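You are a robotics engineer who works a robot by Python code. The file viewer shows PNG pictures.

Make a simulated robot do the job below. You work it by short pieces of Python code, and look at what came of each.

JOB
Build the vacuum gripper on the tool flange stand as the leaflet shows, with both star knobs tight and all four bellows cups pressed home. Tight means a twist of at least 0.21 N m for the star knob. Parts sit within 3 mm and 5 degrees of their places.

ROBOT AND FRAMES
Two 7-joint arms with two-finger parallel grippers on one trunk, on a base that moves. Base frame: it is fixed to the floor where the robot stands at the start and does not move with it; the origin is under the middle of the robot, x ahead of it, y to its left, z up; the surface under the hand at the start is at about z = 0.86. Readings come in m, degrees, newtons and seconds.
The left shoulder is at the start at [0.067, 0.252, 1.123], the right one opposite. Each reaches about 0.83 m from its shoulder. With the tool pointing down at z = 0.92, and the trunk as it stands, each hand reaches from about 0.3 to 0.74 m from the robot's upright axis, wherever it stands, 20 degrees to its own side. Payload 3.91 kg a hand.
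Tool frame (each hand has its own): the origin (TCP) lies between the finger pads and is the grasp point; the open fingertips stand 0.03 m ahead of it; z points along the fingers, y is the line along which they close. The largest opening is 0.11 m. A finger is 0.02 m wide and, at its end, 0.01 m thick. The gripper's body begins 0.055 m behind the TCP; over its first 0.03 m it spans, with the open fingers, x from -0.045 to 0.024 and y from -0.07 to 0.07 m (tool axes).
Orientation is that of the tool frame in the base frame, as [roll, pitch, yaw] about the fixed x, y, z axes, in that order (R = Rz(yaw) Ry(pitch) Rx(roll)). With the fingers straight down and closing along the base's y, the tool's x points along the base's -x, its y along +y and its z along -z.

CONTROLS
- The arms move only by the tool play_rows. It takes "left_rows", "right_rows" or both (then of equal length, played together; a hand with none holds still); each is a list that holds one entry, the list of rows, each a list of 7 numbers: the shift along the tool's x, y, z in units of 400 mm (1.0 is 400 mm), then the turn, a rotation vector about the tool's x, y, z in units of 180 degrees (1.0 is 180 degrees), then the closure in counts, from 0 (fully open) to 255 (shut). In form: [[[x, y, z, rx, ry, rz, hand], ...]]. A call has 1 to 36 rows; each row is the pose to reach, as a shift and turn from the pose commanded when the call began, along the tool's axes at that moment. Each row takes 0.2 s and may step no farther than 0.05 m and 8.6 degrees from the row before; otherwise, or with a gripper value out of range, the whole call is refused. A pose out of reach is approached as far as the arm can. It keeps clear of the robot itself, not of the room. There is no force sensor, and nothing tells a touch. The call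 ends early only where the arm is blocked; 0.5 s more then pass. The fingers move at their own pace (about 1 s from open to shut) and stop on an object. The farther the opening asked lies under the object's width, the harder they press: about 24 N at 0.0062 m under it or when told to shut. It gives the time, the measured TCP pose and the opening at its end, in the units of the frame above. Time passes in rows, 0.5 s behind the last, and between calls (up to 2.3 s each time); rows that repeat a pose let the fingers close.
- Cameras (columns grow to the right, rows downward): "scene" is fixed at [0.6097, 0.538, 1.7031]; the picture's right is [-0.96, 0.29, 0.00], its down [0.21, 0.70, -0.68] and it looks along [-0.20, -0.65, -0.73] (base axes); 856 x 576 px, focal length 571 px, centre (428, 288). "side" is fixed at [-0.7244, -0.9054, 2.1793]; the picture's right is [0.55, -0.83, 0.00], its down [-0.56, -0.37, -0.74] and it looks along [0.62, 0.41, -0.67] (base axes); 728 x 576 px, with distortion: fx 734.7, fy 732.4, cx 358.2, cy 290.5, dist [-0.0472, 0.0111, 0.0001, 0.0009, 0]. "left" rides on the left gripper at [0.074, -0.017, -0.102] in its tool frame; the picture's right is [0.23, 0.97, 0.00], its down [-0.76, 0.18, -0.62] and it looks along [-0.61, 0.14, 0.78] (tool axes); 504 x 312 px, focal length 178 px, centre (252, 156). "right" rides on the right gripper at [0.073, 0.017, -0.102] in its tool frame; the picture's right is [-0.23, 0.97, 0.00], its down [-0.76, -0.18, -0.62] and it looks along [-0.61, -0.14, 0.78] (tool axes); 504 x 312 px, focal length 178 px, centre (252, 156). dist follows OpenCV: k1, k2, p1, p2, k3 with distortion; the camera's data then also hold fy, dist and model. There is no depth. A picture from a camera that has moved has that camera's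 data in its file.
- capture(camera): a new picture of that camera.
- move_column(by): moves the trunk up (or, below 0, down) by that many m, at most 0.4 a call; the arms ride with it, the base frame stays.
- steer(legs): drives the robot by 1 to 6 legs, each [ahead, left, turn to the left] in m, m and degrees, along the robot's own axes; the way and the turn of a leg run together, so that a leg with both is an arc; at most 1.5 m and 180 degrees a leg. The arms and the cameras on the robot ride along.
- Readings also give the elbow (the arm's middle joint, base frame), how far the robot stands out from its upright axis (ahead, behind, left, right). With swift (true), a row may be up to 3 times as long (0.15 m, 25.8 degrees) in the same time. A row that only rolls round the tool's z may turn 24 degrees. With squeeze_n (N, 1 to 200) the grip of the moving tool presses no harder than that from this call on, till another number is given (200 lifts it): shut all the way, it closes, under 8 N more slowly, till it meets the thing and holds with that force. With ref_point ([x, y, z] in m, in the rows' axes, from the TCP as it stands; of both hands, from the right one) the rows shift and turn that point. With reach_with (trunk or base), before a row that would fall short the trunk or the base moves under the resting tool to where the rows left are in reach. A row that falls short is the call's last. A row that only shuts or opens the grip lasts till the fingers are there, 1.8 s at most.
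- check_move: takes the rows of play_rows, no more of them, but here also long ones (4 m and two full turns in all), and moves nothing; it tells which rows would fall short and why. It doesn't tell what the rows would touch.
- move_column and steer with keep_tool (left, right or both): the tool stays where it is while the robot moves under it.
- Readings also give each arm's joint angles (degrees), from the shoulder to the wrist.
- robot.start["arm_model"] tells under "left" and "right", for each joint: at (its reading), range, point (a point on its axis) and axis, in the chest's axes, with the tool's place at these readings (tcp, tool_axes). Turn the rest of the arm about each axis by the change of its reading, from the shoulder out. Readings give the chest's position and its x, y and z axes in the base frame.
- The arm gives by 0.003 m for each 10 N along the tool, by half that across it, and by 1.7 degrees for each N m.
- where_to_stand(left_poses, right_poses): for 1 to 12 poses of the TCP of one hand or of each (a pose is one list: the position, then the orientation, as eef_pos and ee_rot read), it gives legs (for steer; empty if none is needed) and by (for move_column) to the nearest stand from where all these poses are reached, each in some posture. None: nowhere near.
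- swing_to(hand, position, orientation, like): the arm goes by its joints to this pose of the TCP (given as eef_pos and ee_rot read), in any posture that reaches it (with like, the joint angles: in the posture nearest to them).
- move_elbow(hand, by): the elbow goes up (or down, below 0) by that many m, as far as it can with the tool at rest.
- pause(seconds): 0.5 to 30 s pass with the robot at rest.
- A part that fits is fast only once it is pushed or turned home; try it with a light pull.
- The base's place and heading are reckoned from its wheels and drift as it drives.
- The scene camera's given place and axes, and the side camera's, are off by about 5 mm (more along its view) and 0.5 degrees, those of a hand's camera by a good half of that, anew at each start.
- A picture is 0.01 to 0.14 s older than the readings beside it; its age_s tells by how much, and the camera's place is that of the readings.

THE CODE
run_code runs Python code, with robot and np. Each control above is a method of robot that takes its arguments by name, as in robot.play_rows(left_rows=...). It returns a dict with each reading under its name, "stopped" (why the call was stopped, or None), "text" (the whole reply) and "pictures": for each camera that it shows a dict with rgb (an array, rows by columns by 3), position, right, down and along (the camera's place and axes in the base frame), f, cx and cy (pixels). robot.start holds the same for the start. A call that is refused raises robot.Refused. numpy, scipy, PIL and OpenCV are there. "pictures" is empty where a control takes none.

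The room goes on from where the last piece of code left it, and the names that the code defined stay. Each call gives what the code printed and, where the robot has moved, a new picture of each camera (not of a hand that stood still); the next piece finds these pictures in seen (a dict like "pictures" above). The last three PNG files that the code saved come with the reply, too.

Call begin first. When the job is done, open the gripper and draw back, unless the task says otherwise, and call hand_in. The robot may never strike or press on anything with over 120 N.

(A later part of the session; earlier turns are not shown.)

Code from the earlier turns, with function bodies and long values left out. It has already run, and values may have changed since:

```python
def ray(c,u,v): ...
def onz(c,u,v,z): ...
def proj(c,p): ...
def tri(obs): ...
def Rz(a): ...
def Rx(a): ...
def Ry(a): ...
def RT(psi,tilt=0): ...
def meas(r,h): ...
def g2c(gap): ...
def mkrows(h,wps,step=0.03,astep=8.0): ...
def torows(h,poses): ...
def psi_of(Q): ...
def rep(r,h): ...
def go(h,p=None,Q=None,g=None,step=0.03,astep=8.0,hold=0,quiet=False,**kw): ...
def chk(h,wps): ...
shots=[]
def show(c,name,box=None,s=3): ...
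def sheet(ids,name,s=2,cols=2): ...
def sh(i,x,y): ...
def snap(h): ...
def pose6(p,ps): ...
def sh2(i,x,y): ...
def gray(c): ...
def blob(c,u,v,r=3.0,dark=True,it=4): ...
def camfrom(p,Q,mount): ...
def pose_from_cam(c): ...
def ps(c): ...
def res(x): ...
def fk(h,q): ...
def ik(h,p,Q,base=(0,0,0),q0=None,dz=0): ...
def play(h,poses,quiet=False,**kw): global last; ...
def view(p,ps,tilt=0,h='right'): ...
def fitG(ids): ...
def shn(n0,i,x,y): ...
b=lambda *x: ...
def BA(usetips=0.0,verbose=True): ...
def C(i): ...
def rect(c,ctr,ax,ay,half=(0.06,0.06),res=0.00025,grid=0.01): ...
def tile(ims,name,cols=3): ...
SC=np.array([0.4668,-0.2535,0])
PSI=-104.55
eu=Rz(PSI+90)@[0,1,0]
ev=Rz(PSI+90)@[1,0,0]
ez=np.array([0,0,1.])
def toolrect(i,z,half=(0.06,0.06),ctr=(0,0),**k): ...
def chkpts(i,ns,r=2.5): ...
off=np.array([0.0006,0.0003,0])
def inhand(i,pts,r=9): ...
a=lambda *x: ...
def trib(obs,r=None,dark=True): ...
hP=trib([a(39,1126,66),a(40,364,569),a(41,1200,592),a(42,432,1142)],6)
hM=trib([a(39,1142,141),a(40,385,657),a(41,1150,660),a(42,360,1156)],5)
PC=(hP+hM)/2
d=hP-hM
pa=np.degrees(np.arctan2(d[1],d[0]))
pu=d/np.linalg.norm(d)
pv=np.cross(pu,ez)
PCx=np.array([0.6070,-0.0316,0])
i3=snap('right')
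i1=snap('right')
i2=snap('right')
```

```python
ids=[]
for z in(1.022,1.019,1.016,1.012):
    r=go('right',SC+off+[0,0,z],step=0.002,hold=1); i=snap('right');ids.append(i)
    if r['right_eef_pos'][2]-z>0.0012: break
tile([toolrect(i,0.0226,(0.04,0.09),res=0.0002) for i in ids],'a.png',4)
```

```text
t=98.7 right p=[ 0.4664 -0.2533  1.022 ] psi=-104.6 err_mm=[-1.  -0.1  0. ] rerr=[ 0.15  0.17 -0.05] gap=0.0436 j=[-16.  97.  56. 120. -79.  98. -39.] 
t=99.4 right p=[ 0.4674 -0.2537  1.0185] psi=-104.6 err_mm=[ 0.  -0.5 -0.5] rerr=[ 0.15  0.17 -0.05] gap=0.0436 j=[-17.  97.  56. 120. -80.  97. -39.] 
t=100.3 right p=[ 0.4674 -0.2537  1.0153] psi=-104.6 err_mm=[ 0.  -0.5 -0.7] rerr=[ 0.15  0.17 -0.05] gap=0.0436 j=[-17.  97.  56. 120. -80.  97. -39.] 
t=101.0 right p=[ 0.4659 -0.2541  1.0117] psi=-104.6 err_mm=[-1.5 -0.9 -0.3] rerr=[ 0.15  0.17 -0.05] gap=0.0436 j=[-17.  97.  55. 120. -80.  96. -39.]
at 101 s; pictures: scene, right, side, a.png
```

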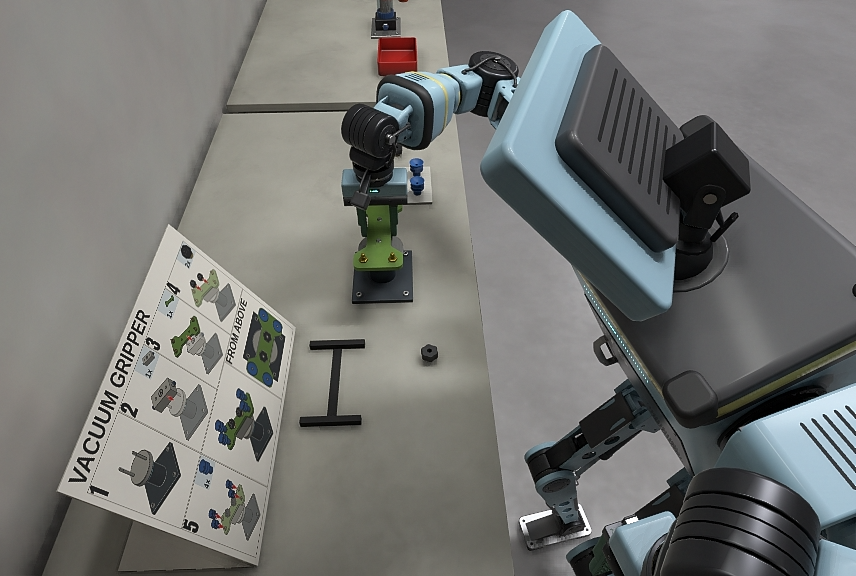

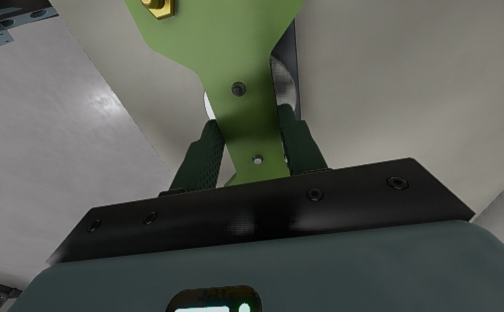

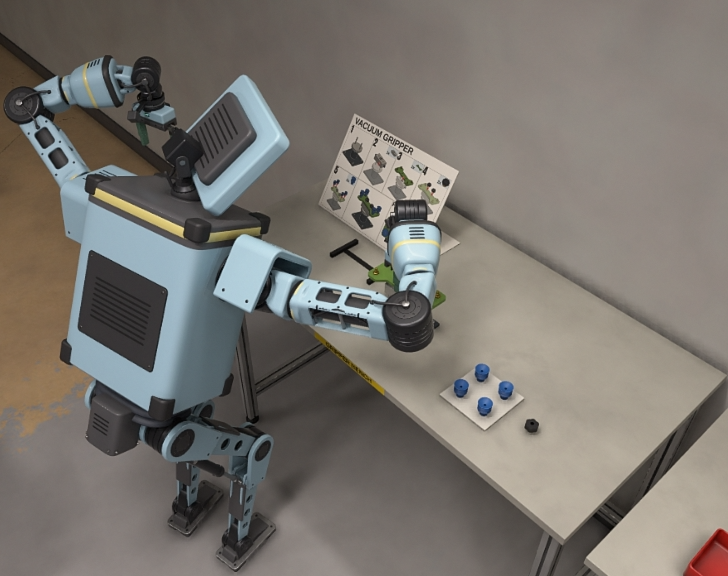

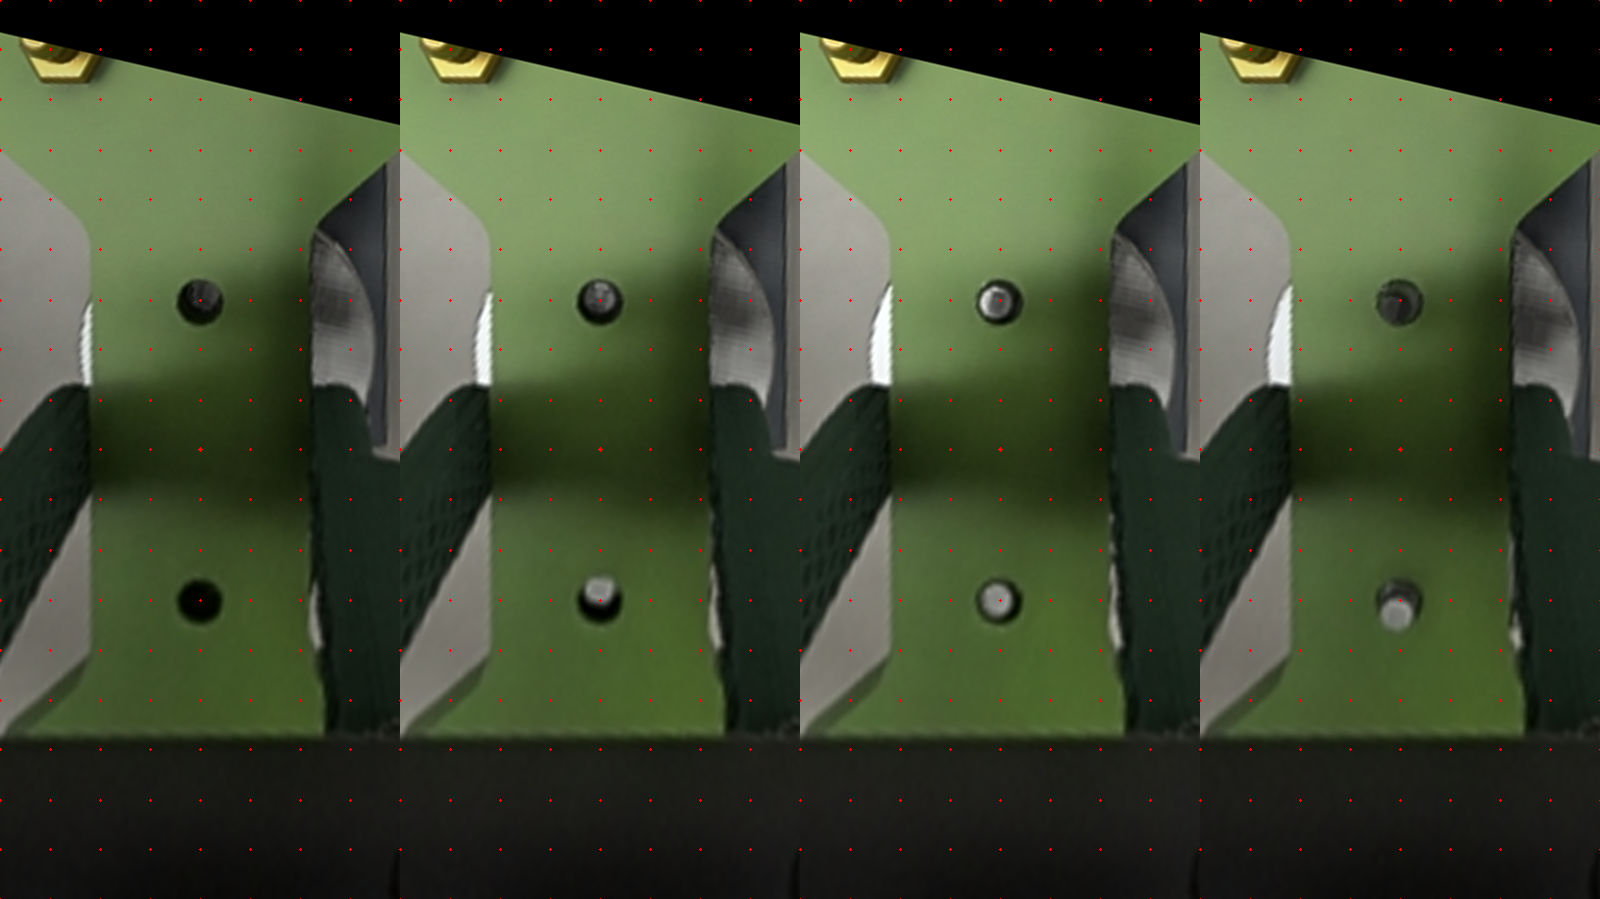

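```python
ids=[]
off2=np.array([0.0003,0.0004,0])
for z in(1.007,1.005,1.0035):
    r=go('right',SC+off2+[0,0,z],step=0.002,hold=1); i=snap('right');ids.append(i)
    if r['right_eef_pos'][2]-z>0.0012: break
go('right',g=g2c(0.065),hold=2); ids.append(snap('right'))
tile([toolrect(i,0.0226,(0.04,0.09),res=0.0002) for i in ids],'a.png',4)
go('right',SC+[0,0,1.07],step=0.015,g=g2c(0.065))
n0=len(shots)
go('right',g=0,hold=2)
view(SC+[0,0,1.08]+0.03*eu,PSI)
view(SC+[0,0,1.06],PSI+90)
view(SC+[0,0,1.06]+0.08*eu,PSI+90)
view(SC+[0,0,1.06]+0.08*eu,PSI+45)
view(SC+[0,0,1.06]+0.08*eu,PSI)
view(SC+[0,0,1.06]+0.08*eu,PSI-45)
print(n0);sheet(range(n0,n0+6),'b.png',1.5)
```

```text
t=101.9 right p=[ 0.4679 -0.2538  1.0068] psi=-104.6 err_mm=[ 0.8 -0.7 -0.2] rerr=[ 0.15  0.17 -0.05] gap=0.0436 j=[-18.  96.  55. 120. -81.  96. -40.] 
t=102.4 right p=[ 0.4664 -0.2532  1.0049] psi=-104.6 err_mm=[-0.7 -0.1 -0.1] rerr=[ 0.12  0.07 -0.05] gap=0.0436 j=[-18.  96.  55. 120. -81.  96. -40.] 
t=102.9 right p=[ 0.4664 -0.2532  1.0049] psi=-104.6 err_mm=[-0.7 -0.1  1.4] rerr=[ 0.03  0.1  -0.05] gap=0.0436 j=[-18.  96.  55. 120. -81.  96. -39.] 
t=103.9 right p=[ 0.467  -0.254   1.0035] psi=-104.6 err_mm=[-0.1 -0.9  0. ] rerr=[ 0.03  0.1  -0.05] gap=0.0657 j=[-18.  96.  54. 121. -82.  95. -39.] 
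t=105.4 right p=[ 0.4668 -0.2533  1.0706] psi=-104.6 err_mm=[0.  0.2 0.6] rerr=[ 0.03  0.1  -0.05] gap=0.0657 j=[ -8. 100.  57. 116. -74. 104. -40.] 
t=106.5 right p=[ 0.4666 -0.2532  1.0709] psi=-104.6 err_mm=[-0.2  0.3  0.9] rerr=[ 0.03  0.1  -0.05] gap=0.1098 j=[ -8. 100.  57. 116. -74. 104. -40.] 
t=107.5 right p=[ 0.4737 -0.2251  1.0797] psi=-104.6 err_mm=[-0.6 -0.6 -0.3] rerr=[-0.12 -0.07 -0.05] gap=0.1098 j=[ -8. 105.  57. 117. -70. 101. -35.] 
t=110.4 right p=[ 0.4673 -0.2537  1.0596] psi=-14.6 err_mm=[ 0.5 -0.2 -0.4] rerr=[-0.19  0.05 -0.05] gap=0.1098 j=[ -12.   99.   59.  117.  -75.  103. -129.] 
t=111.6 right p=[ 0.4875 -0.1765  1.0593] psi=-14.6 err_mm=[ 0.6 -0.4 -0.7] rerr=[-0.19  0.05 -0.05] gap=0.1098 j=[ -14.  112.   58.  120.  -70.   94. -118.] 
t=113.3 right p=[ 0.4879 -0.1761  1.0595] psi=-59.5 err_mm=[ 1.  -0.  -0.5] rerr=[0.04 0.14 0.05] gap=0.1098 j=[-14. 112.  57. 119. -69.  93. -74.] 
t=115.3 right p=[ 0.487  -0.176   1.0595] psi=-104.5 err_mm=[ 0.1  0.1 -0.5] rerr=[0.15 0.17 0.05] gap=0.1098 j=[ -9. 113.  52. 120. -68.  91. -29.] 
t=117.0 right p=[ 0.4877 -0.1749  1.0592] psi=-149.5 err_mm=[ 0.8  1.2 -0.8] rerr=[0.21 0.24 0.05] gap=0.1098 j=[ -7. 114.  50. 119. -68.  90.  15.] 
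56
at 117 s; pictures: scene, right, side, a.png, b.png
```

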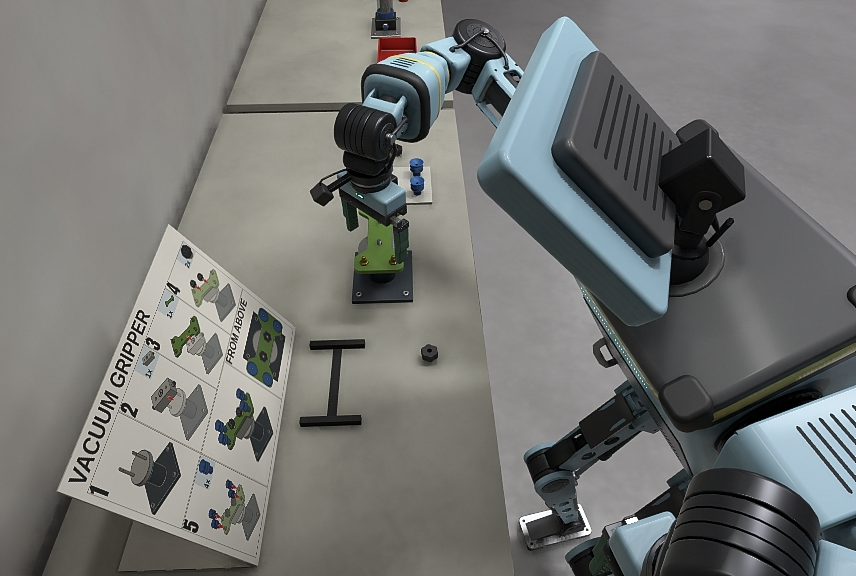

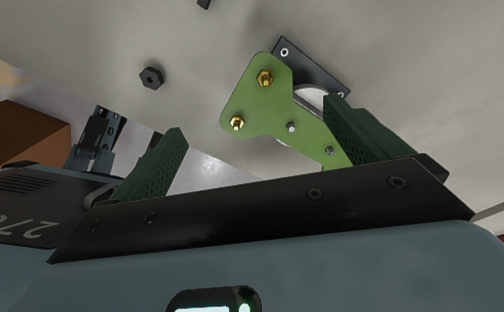

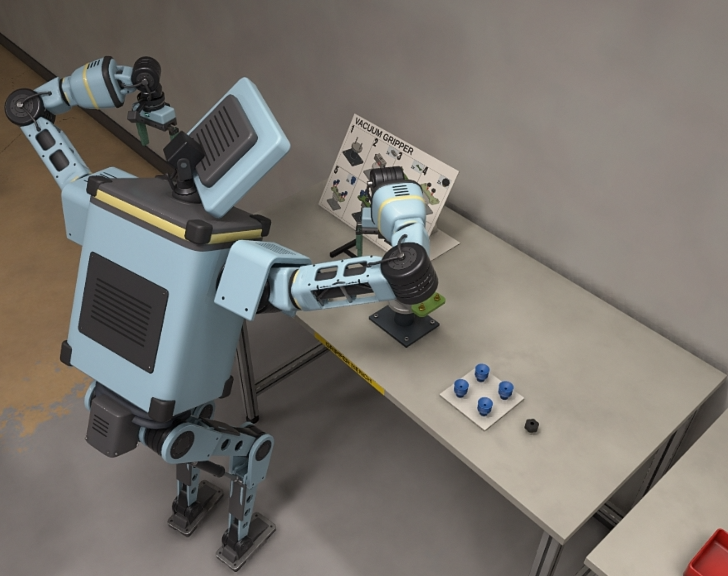

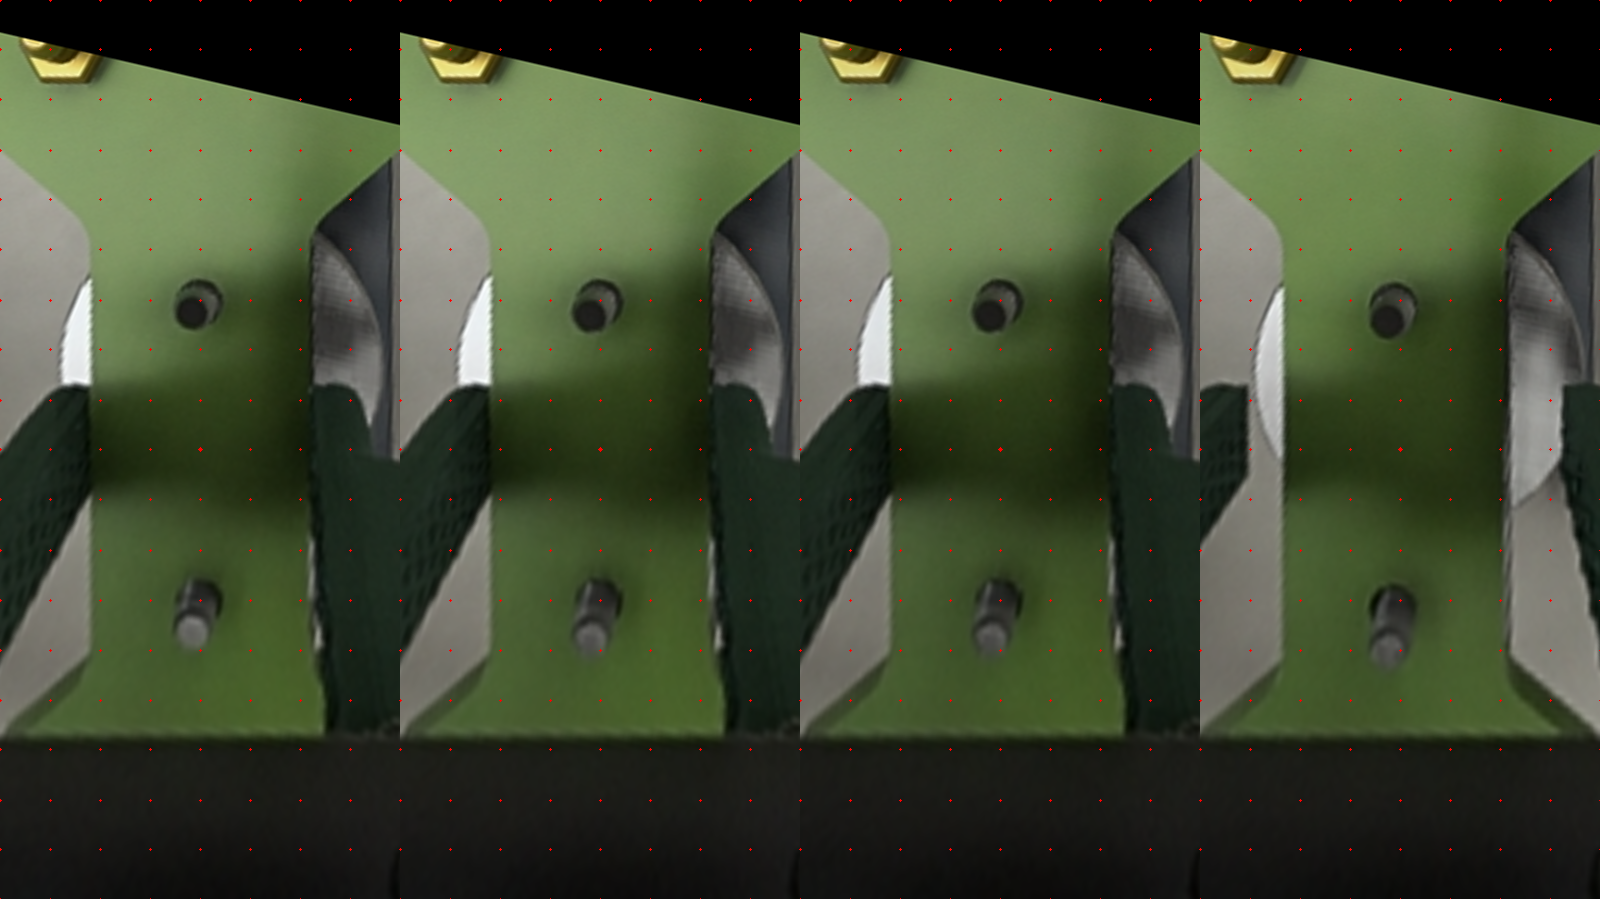

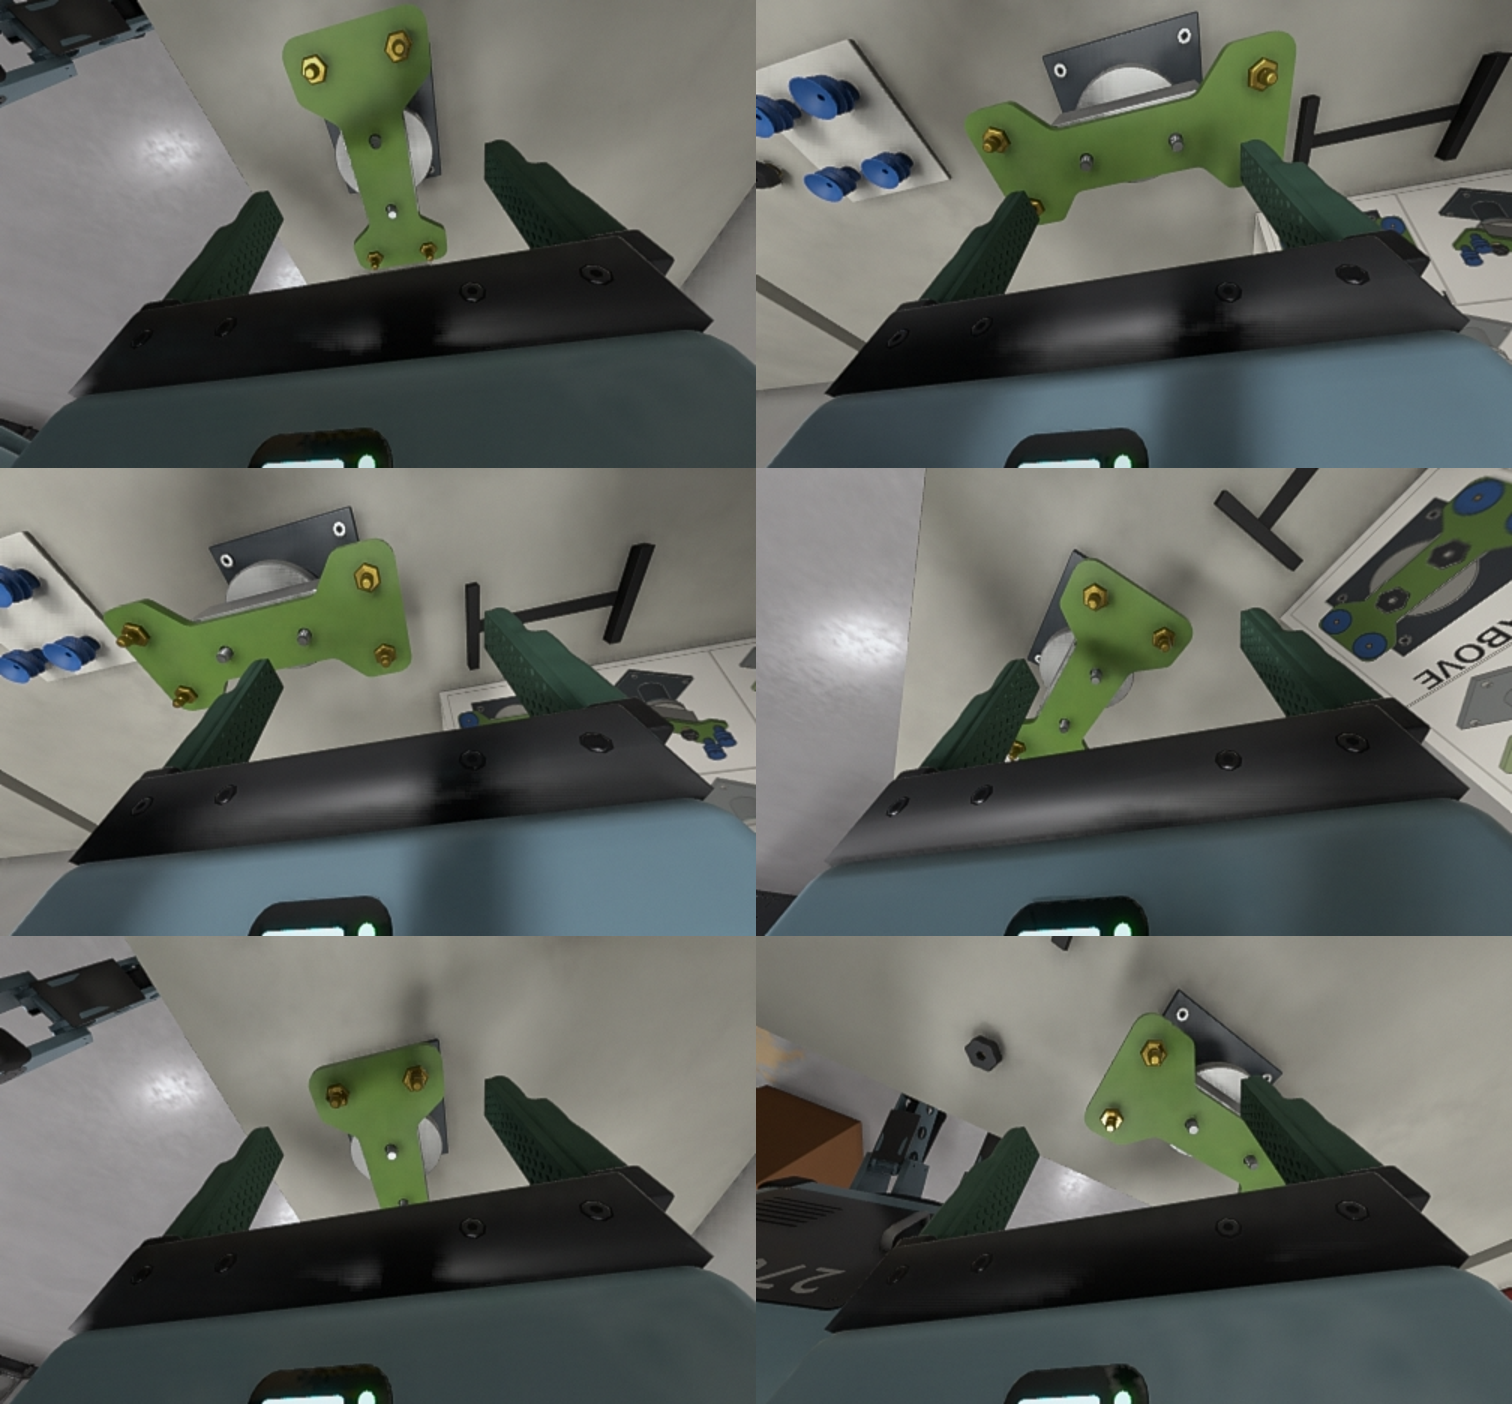

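```python
K1=np.array([0.4344,-0.0351,0])
go('right',[0.47,-0.06,1.06],RT(-105))
n0=len(shots)
view(K1+[0.005,0,0.97],-105)
view(K1+[0,0,0.93],-105)
view(K1+[0,0,0.93],-150)
view(K1+[0,0,0.93],-60)
print(n0)
tile([rect(C(i),K1+[0,0,0.882],[1,0,0],[0,1,0],(0.035,0.035),0.0001,0.005) for i in range(n0,n0+4)],'a.png',2)
tile([rect(C(40),K1+[0,0,0.875],*( (lambda d:(np.cross(ez,d)/np.linalg.norm(np.cross(ez,d)),ez))(C(40)['position']-K1)),(0.03,0.03),0.0001,0.005),rect(C(45),K1+[0,0,0.875],*( (lambda d:(np.cross(ez,d)/np.linalg.norm(np.cross(ez,d)),ez))(C(45)['position']-K1)),(0.03,0.03),0.0001,0.005)],'b.png',2)
```

```text
t=118.8 right p=[ 0.4683 -0.0589  1.0587] psi=-105.0 err_mm=[-1.7  1.1 -1.3] rerr=[-0.32 -0.02  0.  ] gap=0.1098 j=[-14. 129.  59. 126. -62.  82. -10.] 
t=120.3 right p=[ 0.4391 -0.0353  0.9699] psi=-105.1 err_mm=[-0.3 -0.2 -0.1] rerr=[-0.32 -0.02 -0.1 ] gap=0.1098 j=[-22. 132.  54. 136. -74.  69.   2.] 
t=121.1 right p=[ 0.4326 -0.034   0.9302] psi=-105.1 err_mm=[-1.8  1.1  0.2] rerr=[-0.34 -0.12 -0.1 ] gap=0.1098 j=[-27. 133.  51. 138. -82.  66.   6.] 
t=122.8 right p=[ 0.4324 -0.0356  0.9293] psi=-150.2 err_mm=[-2.  -0.5 -0.7] rerr=[-0.15  0.26 -0.2 ] gap=0.1098 j=[-25. 134.  49. 137. -81.  64.  51.] 
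t=125.8 right p=[ 0.4328 -0.0356  0.9294] psi=-60.0 err_mm=[-1.6 -0.5 -0.6] rerr=[-0.1   0.17 -0.  ] gap=0.1098 j=[-28. 133.  52. 137. -82.  66. -39.] 
62
at 126 s; pictures: scene, right, side, a.png, b.png
```

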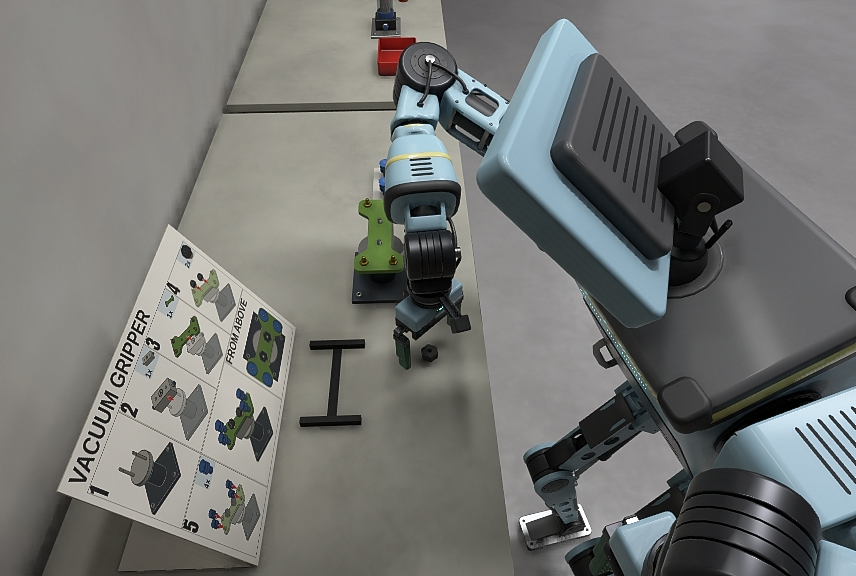

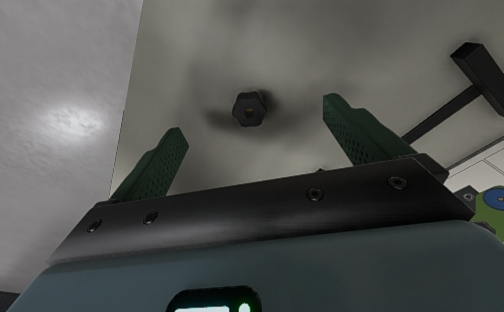

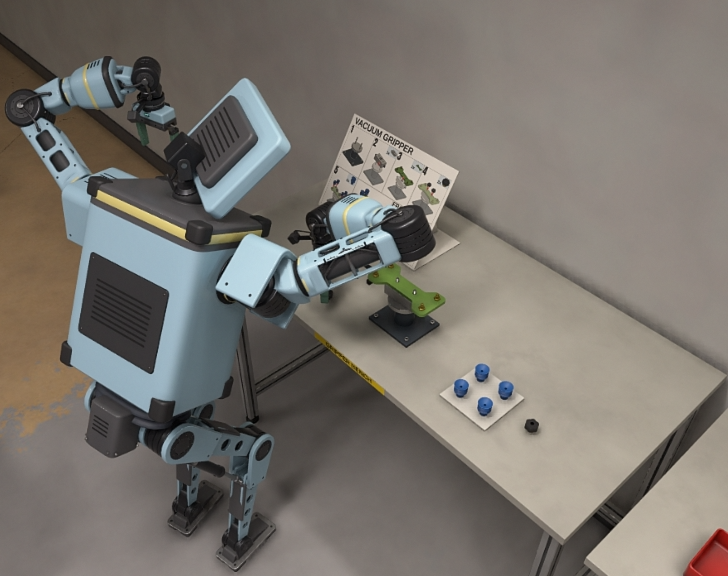

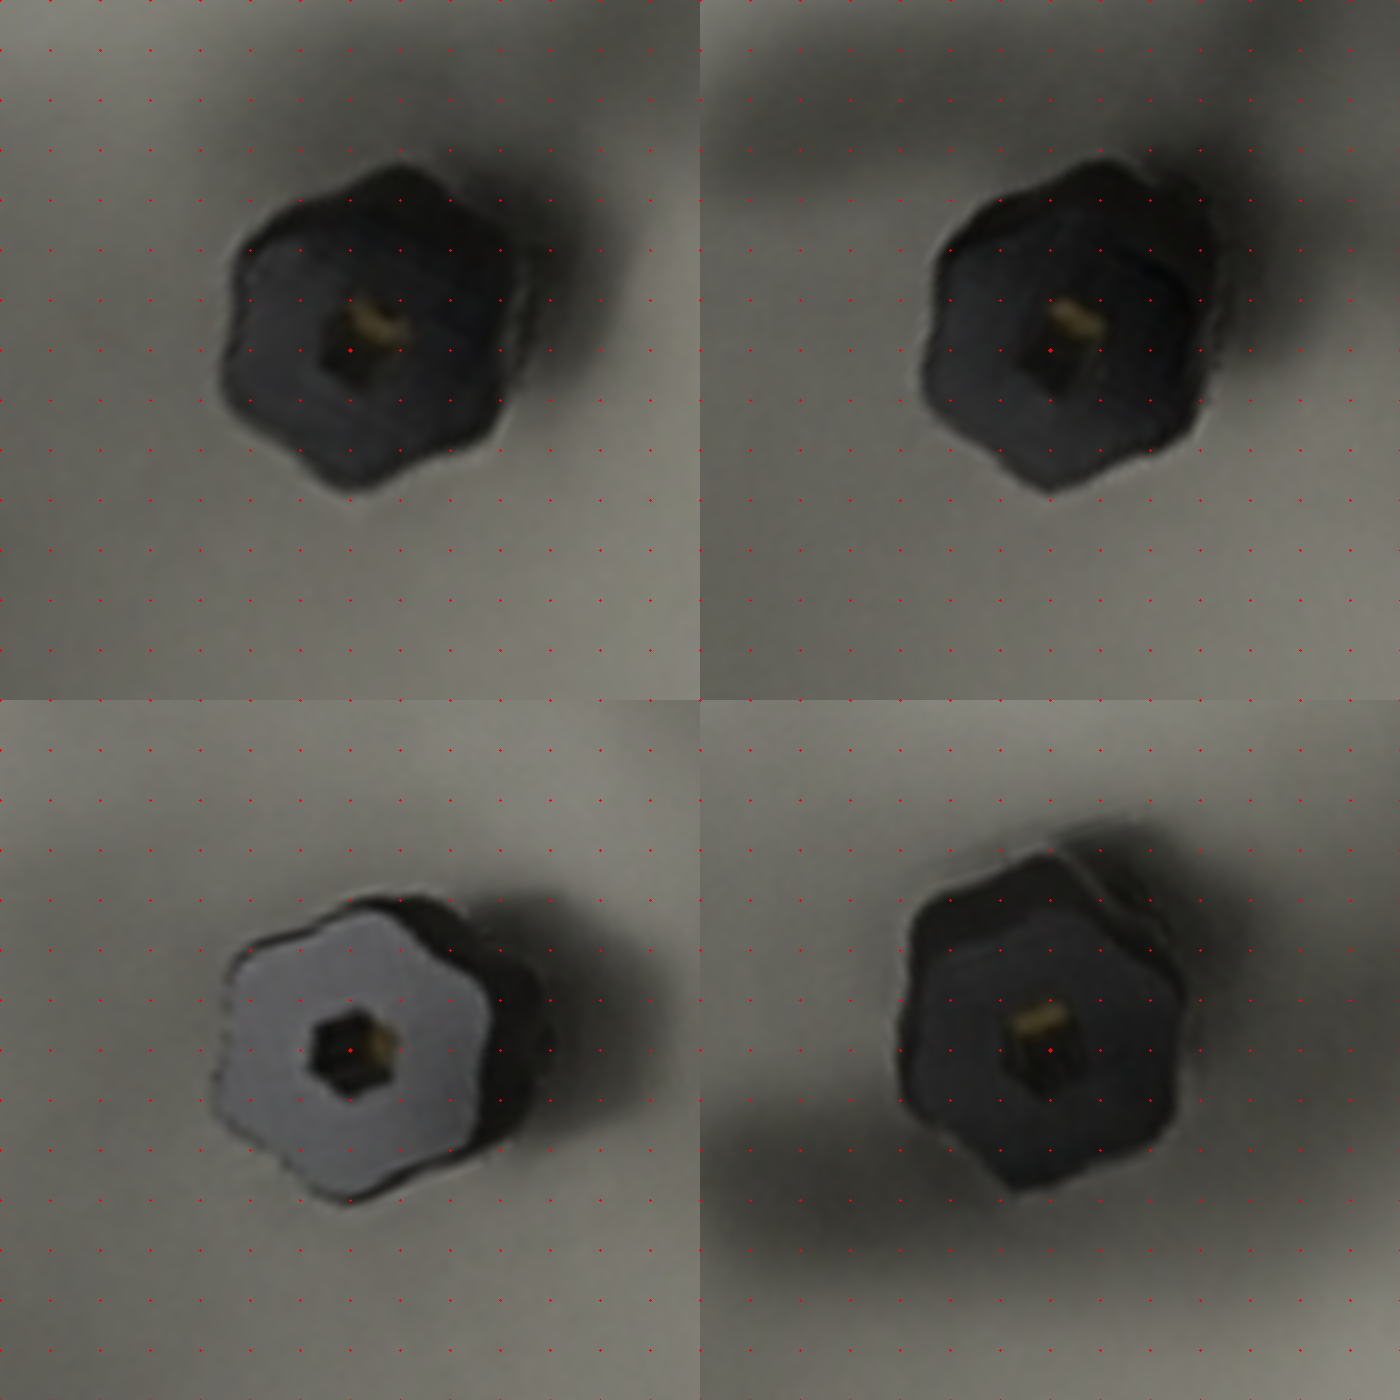

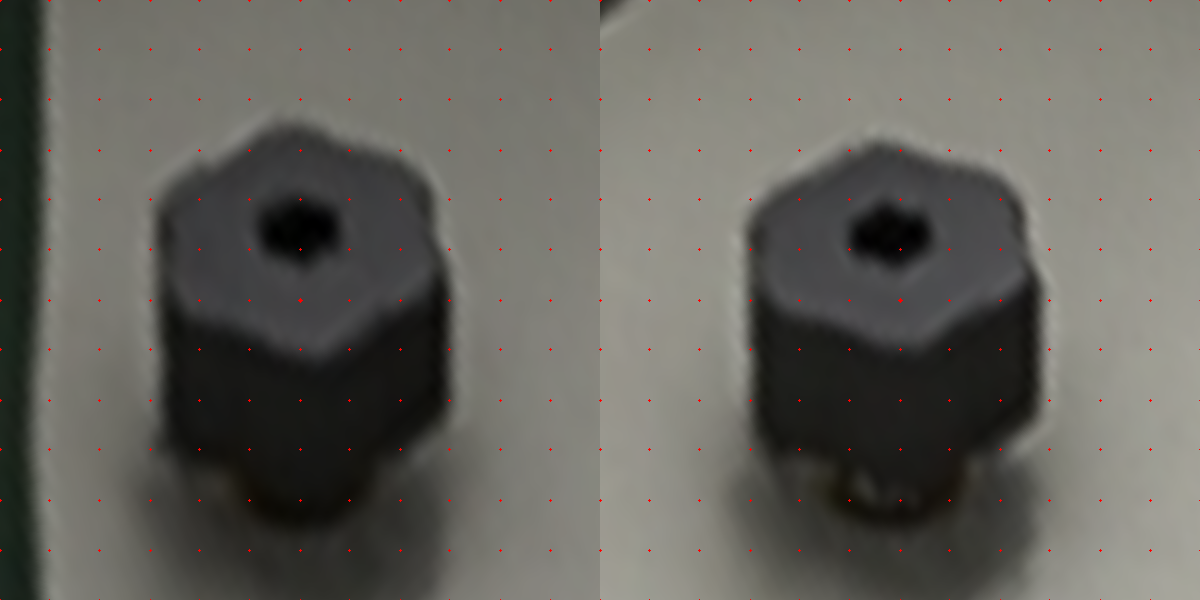

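```python
K1g=K1+[0.0003,-0.0002,0]
go('right',K1g+[0,0,0.93],RT(-97),g=g2c(0.045),hold=1)
go('right',K1g+[0,0,0.898],step=0.012,hold=2); i1=snap('right')
go('right',g=255,hold=4,squeeze_n=20); i2=snap('right')
go('right',K1g+[0,0,0.93],step=0.012,hold=2); i3=snap('right')
def bright(im,g=0.55): return (255*(im/255.)**g).astype(np.uint8)
tile([bright(toolrect(i,0.016,(0.025,0.025),res=0.0001,grid=0.005)) for i in(i1,i2,i3)],'a.png'); print(i1,i2,i3)
```

```text
t=127.2 right p=[ 0.4329 -0.0358  0.9293] psi=-97.1 err_mm=[-1.8 -0.5 -0.7] rerr=[-0.05  0.41 -0.1 ] gap=0.0446 j=[-27. 133.  51. 137. -82.  65.  -2.] 
t=128.3 right p=[ 0.4339 -0.0359  0.8951] psi=-96.9 err_mm=[-0.8 -0.6 -2.9] rerr=[-0.15  0.42  0.1 ] gap=0.0446 j=[-32. 134.  49. 137. -88.  63.   0.] 
t=130.1 right p=[ 0.4339 -0.036   0.8953] psi=-96.9 err_mm=[-0.8 -0.7 -2.7] rerr=[-0.15  0.42  0.1 ] gap=0.0310 j=[-32. 134.  49. 137. -88.  63.   0.] 
t=131.2 right p=[ 0.4334 -0.0351  0.9296] psi=-96.9 err_mm=[-1.3  0.2 -0.4] rerr=[-0.15  0.42  0.1 ] gap=0.0310 j=[-27. 133.  51. 137. -82.  65.  -2.] 
66 67 68
at 131 s; pictures: scene, right, side, a.png
```

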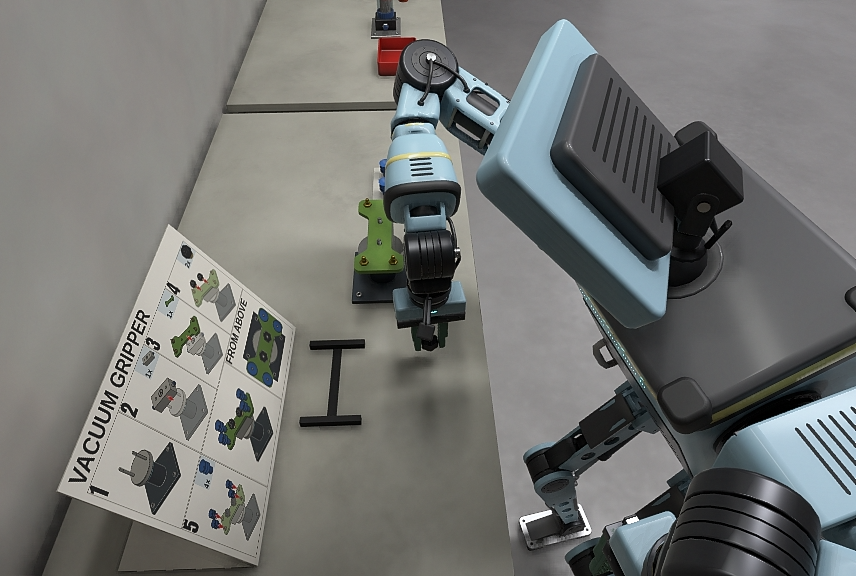

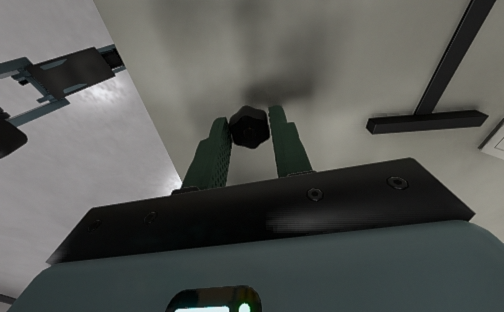

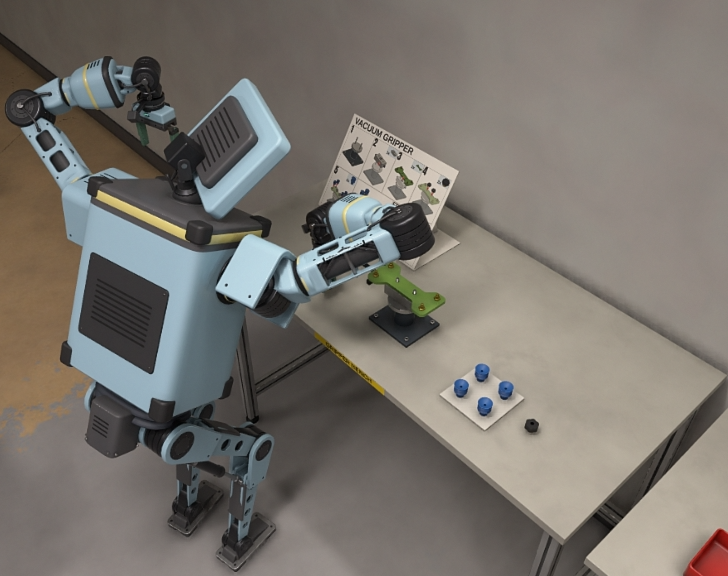

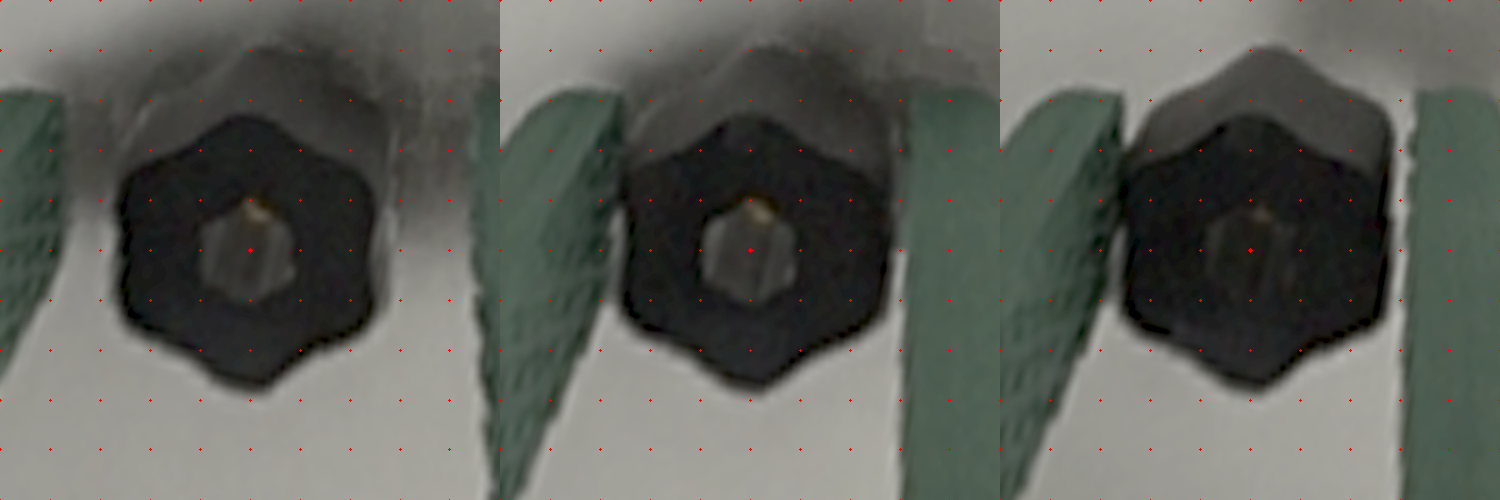

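```python
SP=SC+0.03*eu; SM=SC-0.03*eu
go('right',K1g+[0,0,1.07],step=0.025)
go('right',SP+[0,0,1.07],RT(-40),step=0.025)
go('right',SP+[0,0,1.05],RT(10),step=0.02,hold=2); i1=snap('right')
kx=np.array([0.0005,0,0])
def kpose(S,z,ps,kx): 
    Q=RT(ps); return S+[0,0,z]-Q@kx,Q
go('right',*kpose(SP+off2,1.036,10,kx),step=0.007,hold=2); i2=snap('right')
for i in(i1,i2): chkpts(i,['sA','sB'],3)
tile([bright(rect(C(i),SC+[0,0,0.9915],eu,-ev,(0.06,0.04),0.00015,0.01),0.7) for i in(i1,i2)],'a.png',2)
```

```text
t=133.0 right p=[ 0.4344 -0.0365  1.0701] psi=-96.9 err_mm=[-0.3 -1.2  0.1] rerr=[-0.15  0.42  0.1 ] gap=0.0310 j=[-12. 131.  62. 130. -58.  81. -12.] 
t=135.1 right p=[ 0.4737 -0.2252  1.0689] psi=-39.9 err_mm=[-0.6 -0.7 -1.1] rerr=[ 0.01 -0.14  0.1 ] gap=0.0310 j=[ -11.  104.   58.  118.  -72.  101. -100.] 
t=137.1 right p=[ 0.4735 -0.2247  1.051 ] psi=9.9 err_mm=[-0.8 -0.2  1. ] rerr=[-0.08 -0.12 -0.1 ] gap=0.0310 j=[ -15.  103.   60.  119.  -74.   99. -149.] 
t=138.1 right p=[ 0.4742 -0.224   1.0361] psi=9.9 err_mm=[-0.9 -0.   0.1] rerr=[-0.08 -0.12 -0.1 ] gap=0.0310 j=[ -16.  102.   59.  120.  -76.   98. -149.] 
69 sA [278.1  41.6] hand is off by mm [0.1 0.1]
69 sB [189.   19.7] hand is off by mm [ 0.7 -0. ]
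70 sA [279.   42.2] hand is off by mm [-0.5 -0.3]
70 sB [184.9  19.1] hand is off by mm [-0.4 -0.4]
at 138 s; pictures: scene, right, side, a.png
```

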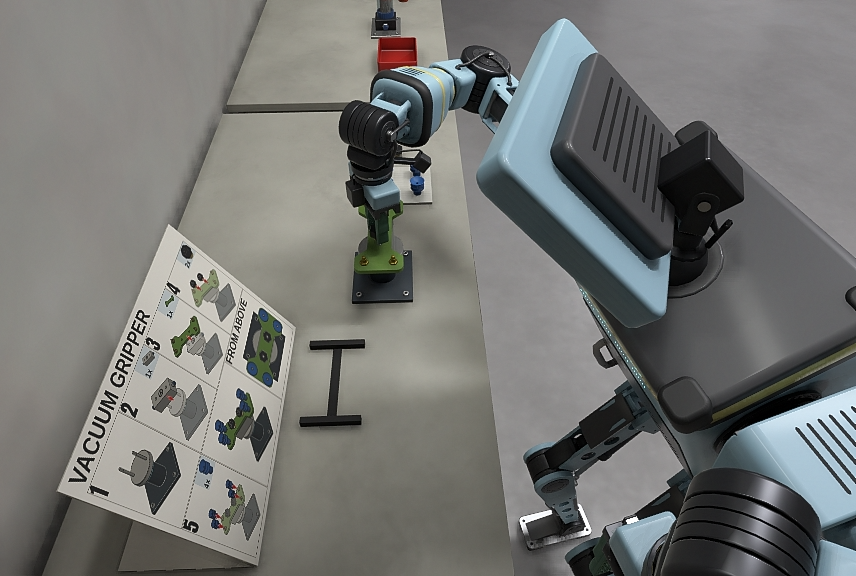

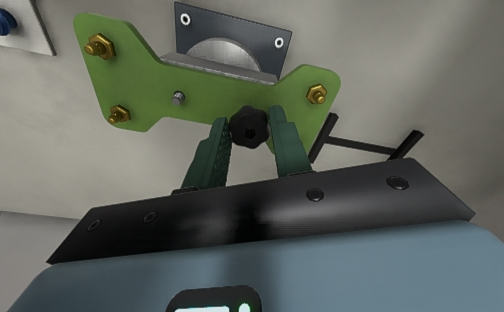

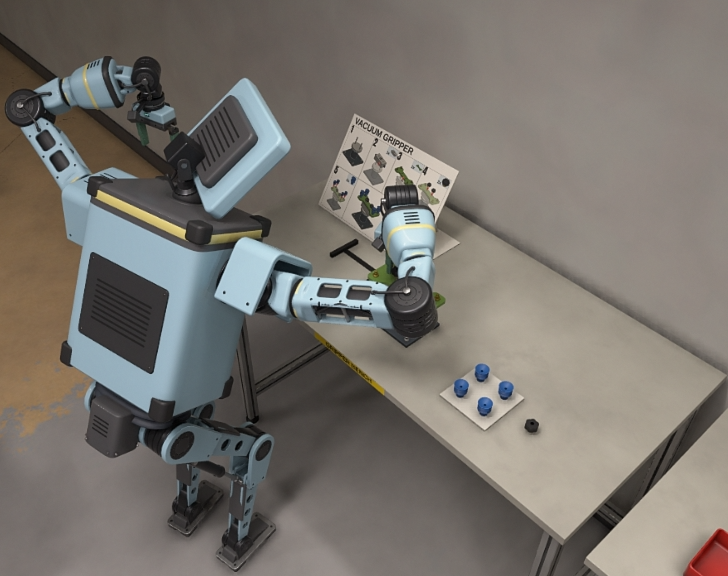

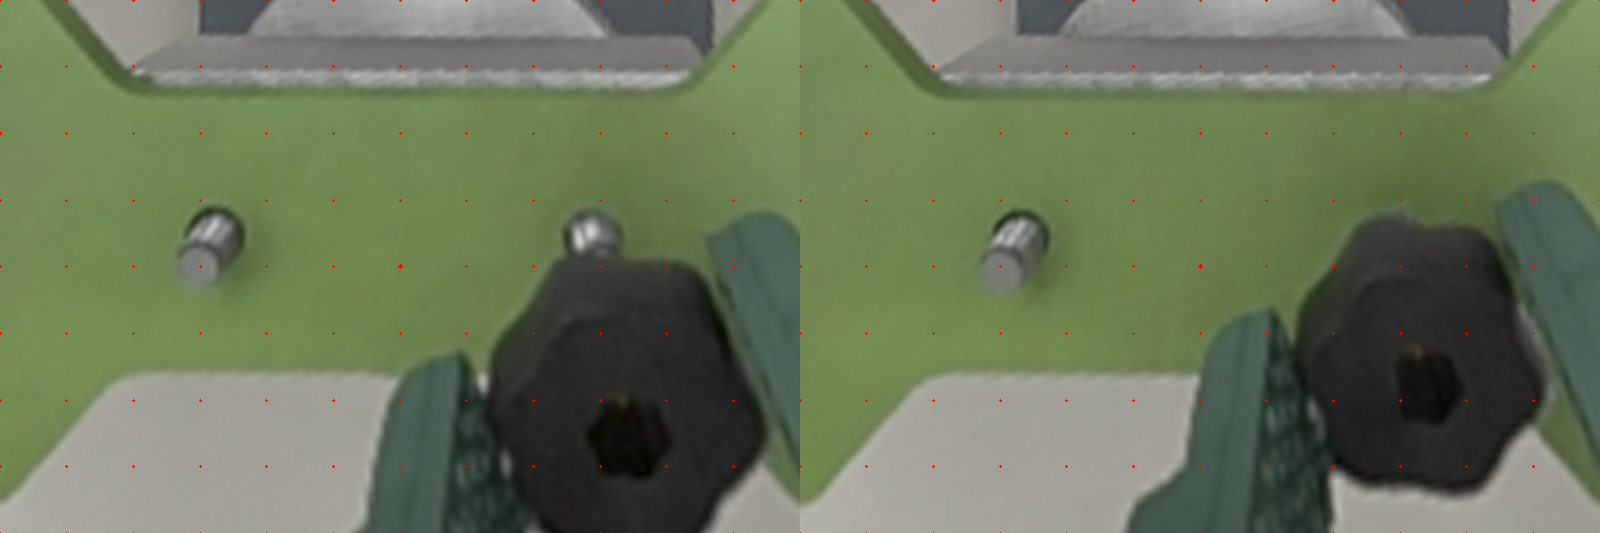

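```python
ids=[]
for z in(1.032,1.030,1.028,1.026,1.024,1.022):
    r=go('right',*kpose(SP+off2,z,10,kx),step=0.002,hold=1); i=snap('right');ids.append(i); print('   cam z err',round((pose_from_cam(shots[i])[0][2]-z)*1e3,1))
    if r['right_eef_pos'][2]-z>0.0018: break
tile([bright(toolrect(i,0.0145,(0.025,0.025),res=0.0001,grid=0.005)) for i in ids],'a.png')
```

```text
t=138.8 right p=[ 0.4748 -0.2241  1.0312] psi=9.8 err_mm=[-0.3 -0.1 -0.8] rerr=[-0.08 -0.12 -0.2 ] gap=0.0310 j=[ -17.  102.   59.  120.  -76.   97. -149.] 
   cam z err 0.1
t=139.3 right p=[ 0.4749 -0.2246  1.0287] psi=9.8 err_mm=[-0.2 -0.6 -1.3] rerr=[-0.1  -0.02 -0.2 ] gap=0.0310 j=[ -17.  102.   59.  121.  -76.   97. -149.] 
   cam z err -0.0
t=139.8 right p=[ 0.4749 -0.2246  1.0269] psi=9.8 err_mm=[-0.2 -0.6 -1.1] rerr=[-0.1  -0.02 -0.2 ] gap=0.0310 j=[ -17.  102.   58.  121.  -76.   97. -149.] 
   cam z err -1.2
t=140.4 right p=[ 0.4756 -0.2245  1.0255] psi=10.1 err_mm=[ 0.5 -0.5 -0.5] rerr=[-0.33  0.14  0.1 ] gap=0.0310 j=[ -17.  102.   58.  121.  -76.   96. -149.] 
   cam z err -0.8
t=140.8 right p=[ 0.4738 -0.2252  1.0244] psi=10.0 err_mm=[-1.3 -1.2  0.4] rerr=[-0.43  0.13  0.  ] gap=0.0310 j=[ -17.  102.   58.  121.  -77.   96. -149.] 
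   cam z err 1.9
t=141.3 right p=[ 0.4738 -0.2252  1.0244] psi=10.0 err_mm=[-1.3 -1.2  2.4] rerr=[-0.43  0.13  0.  ] gap=0.0310 j=[ -17.  102.   58.  121.  -77.   96. -149.] 
   cam z err 3.9
at 141 s; pictures: scene, right, side, a.png
```

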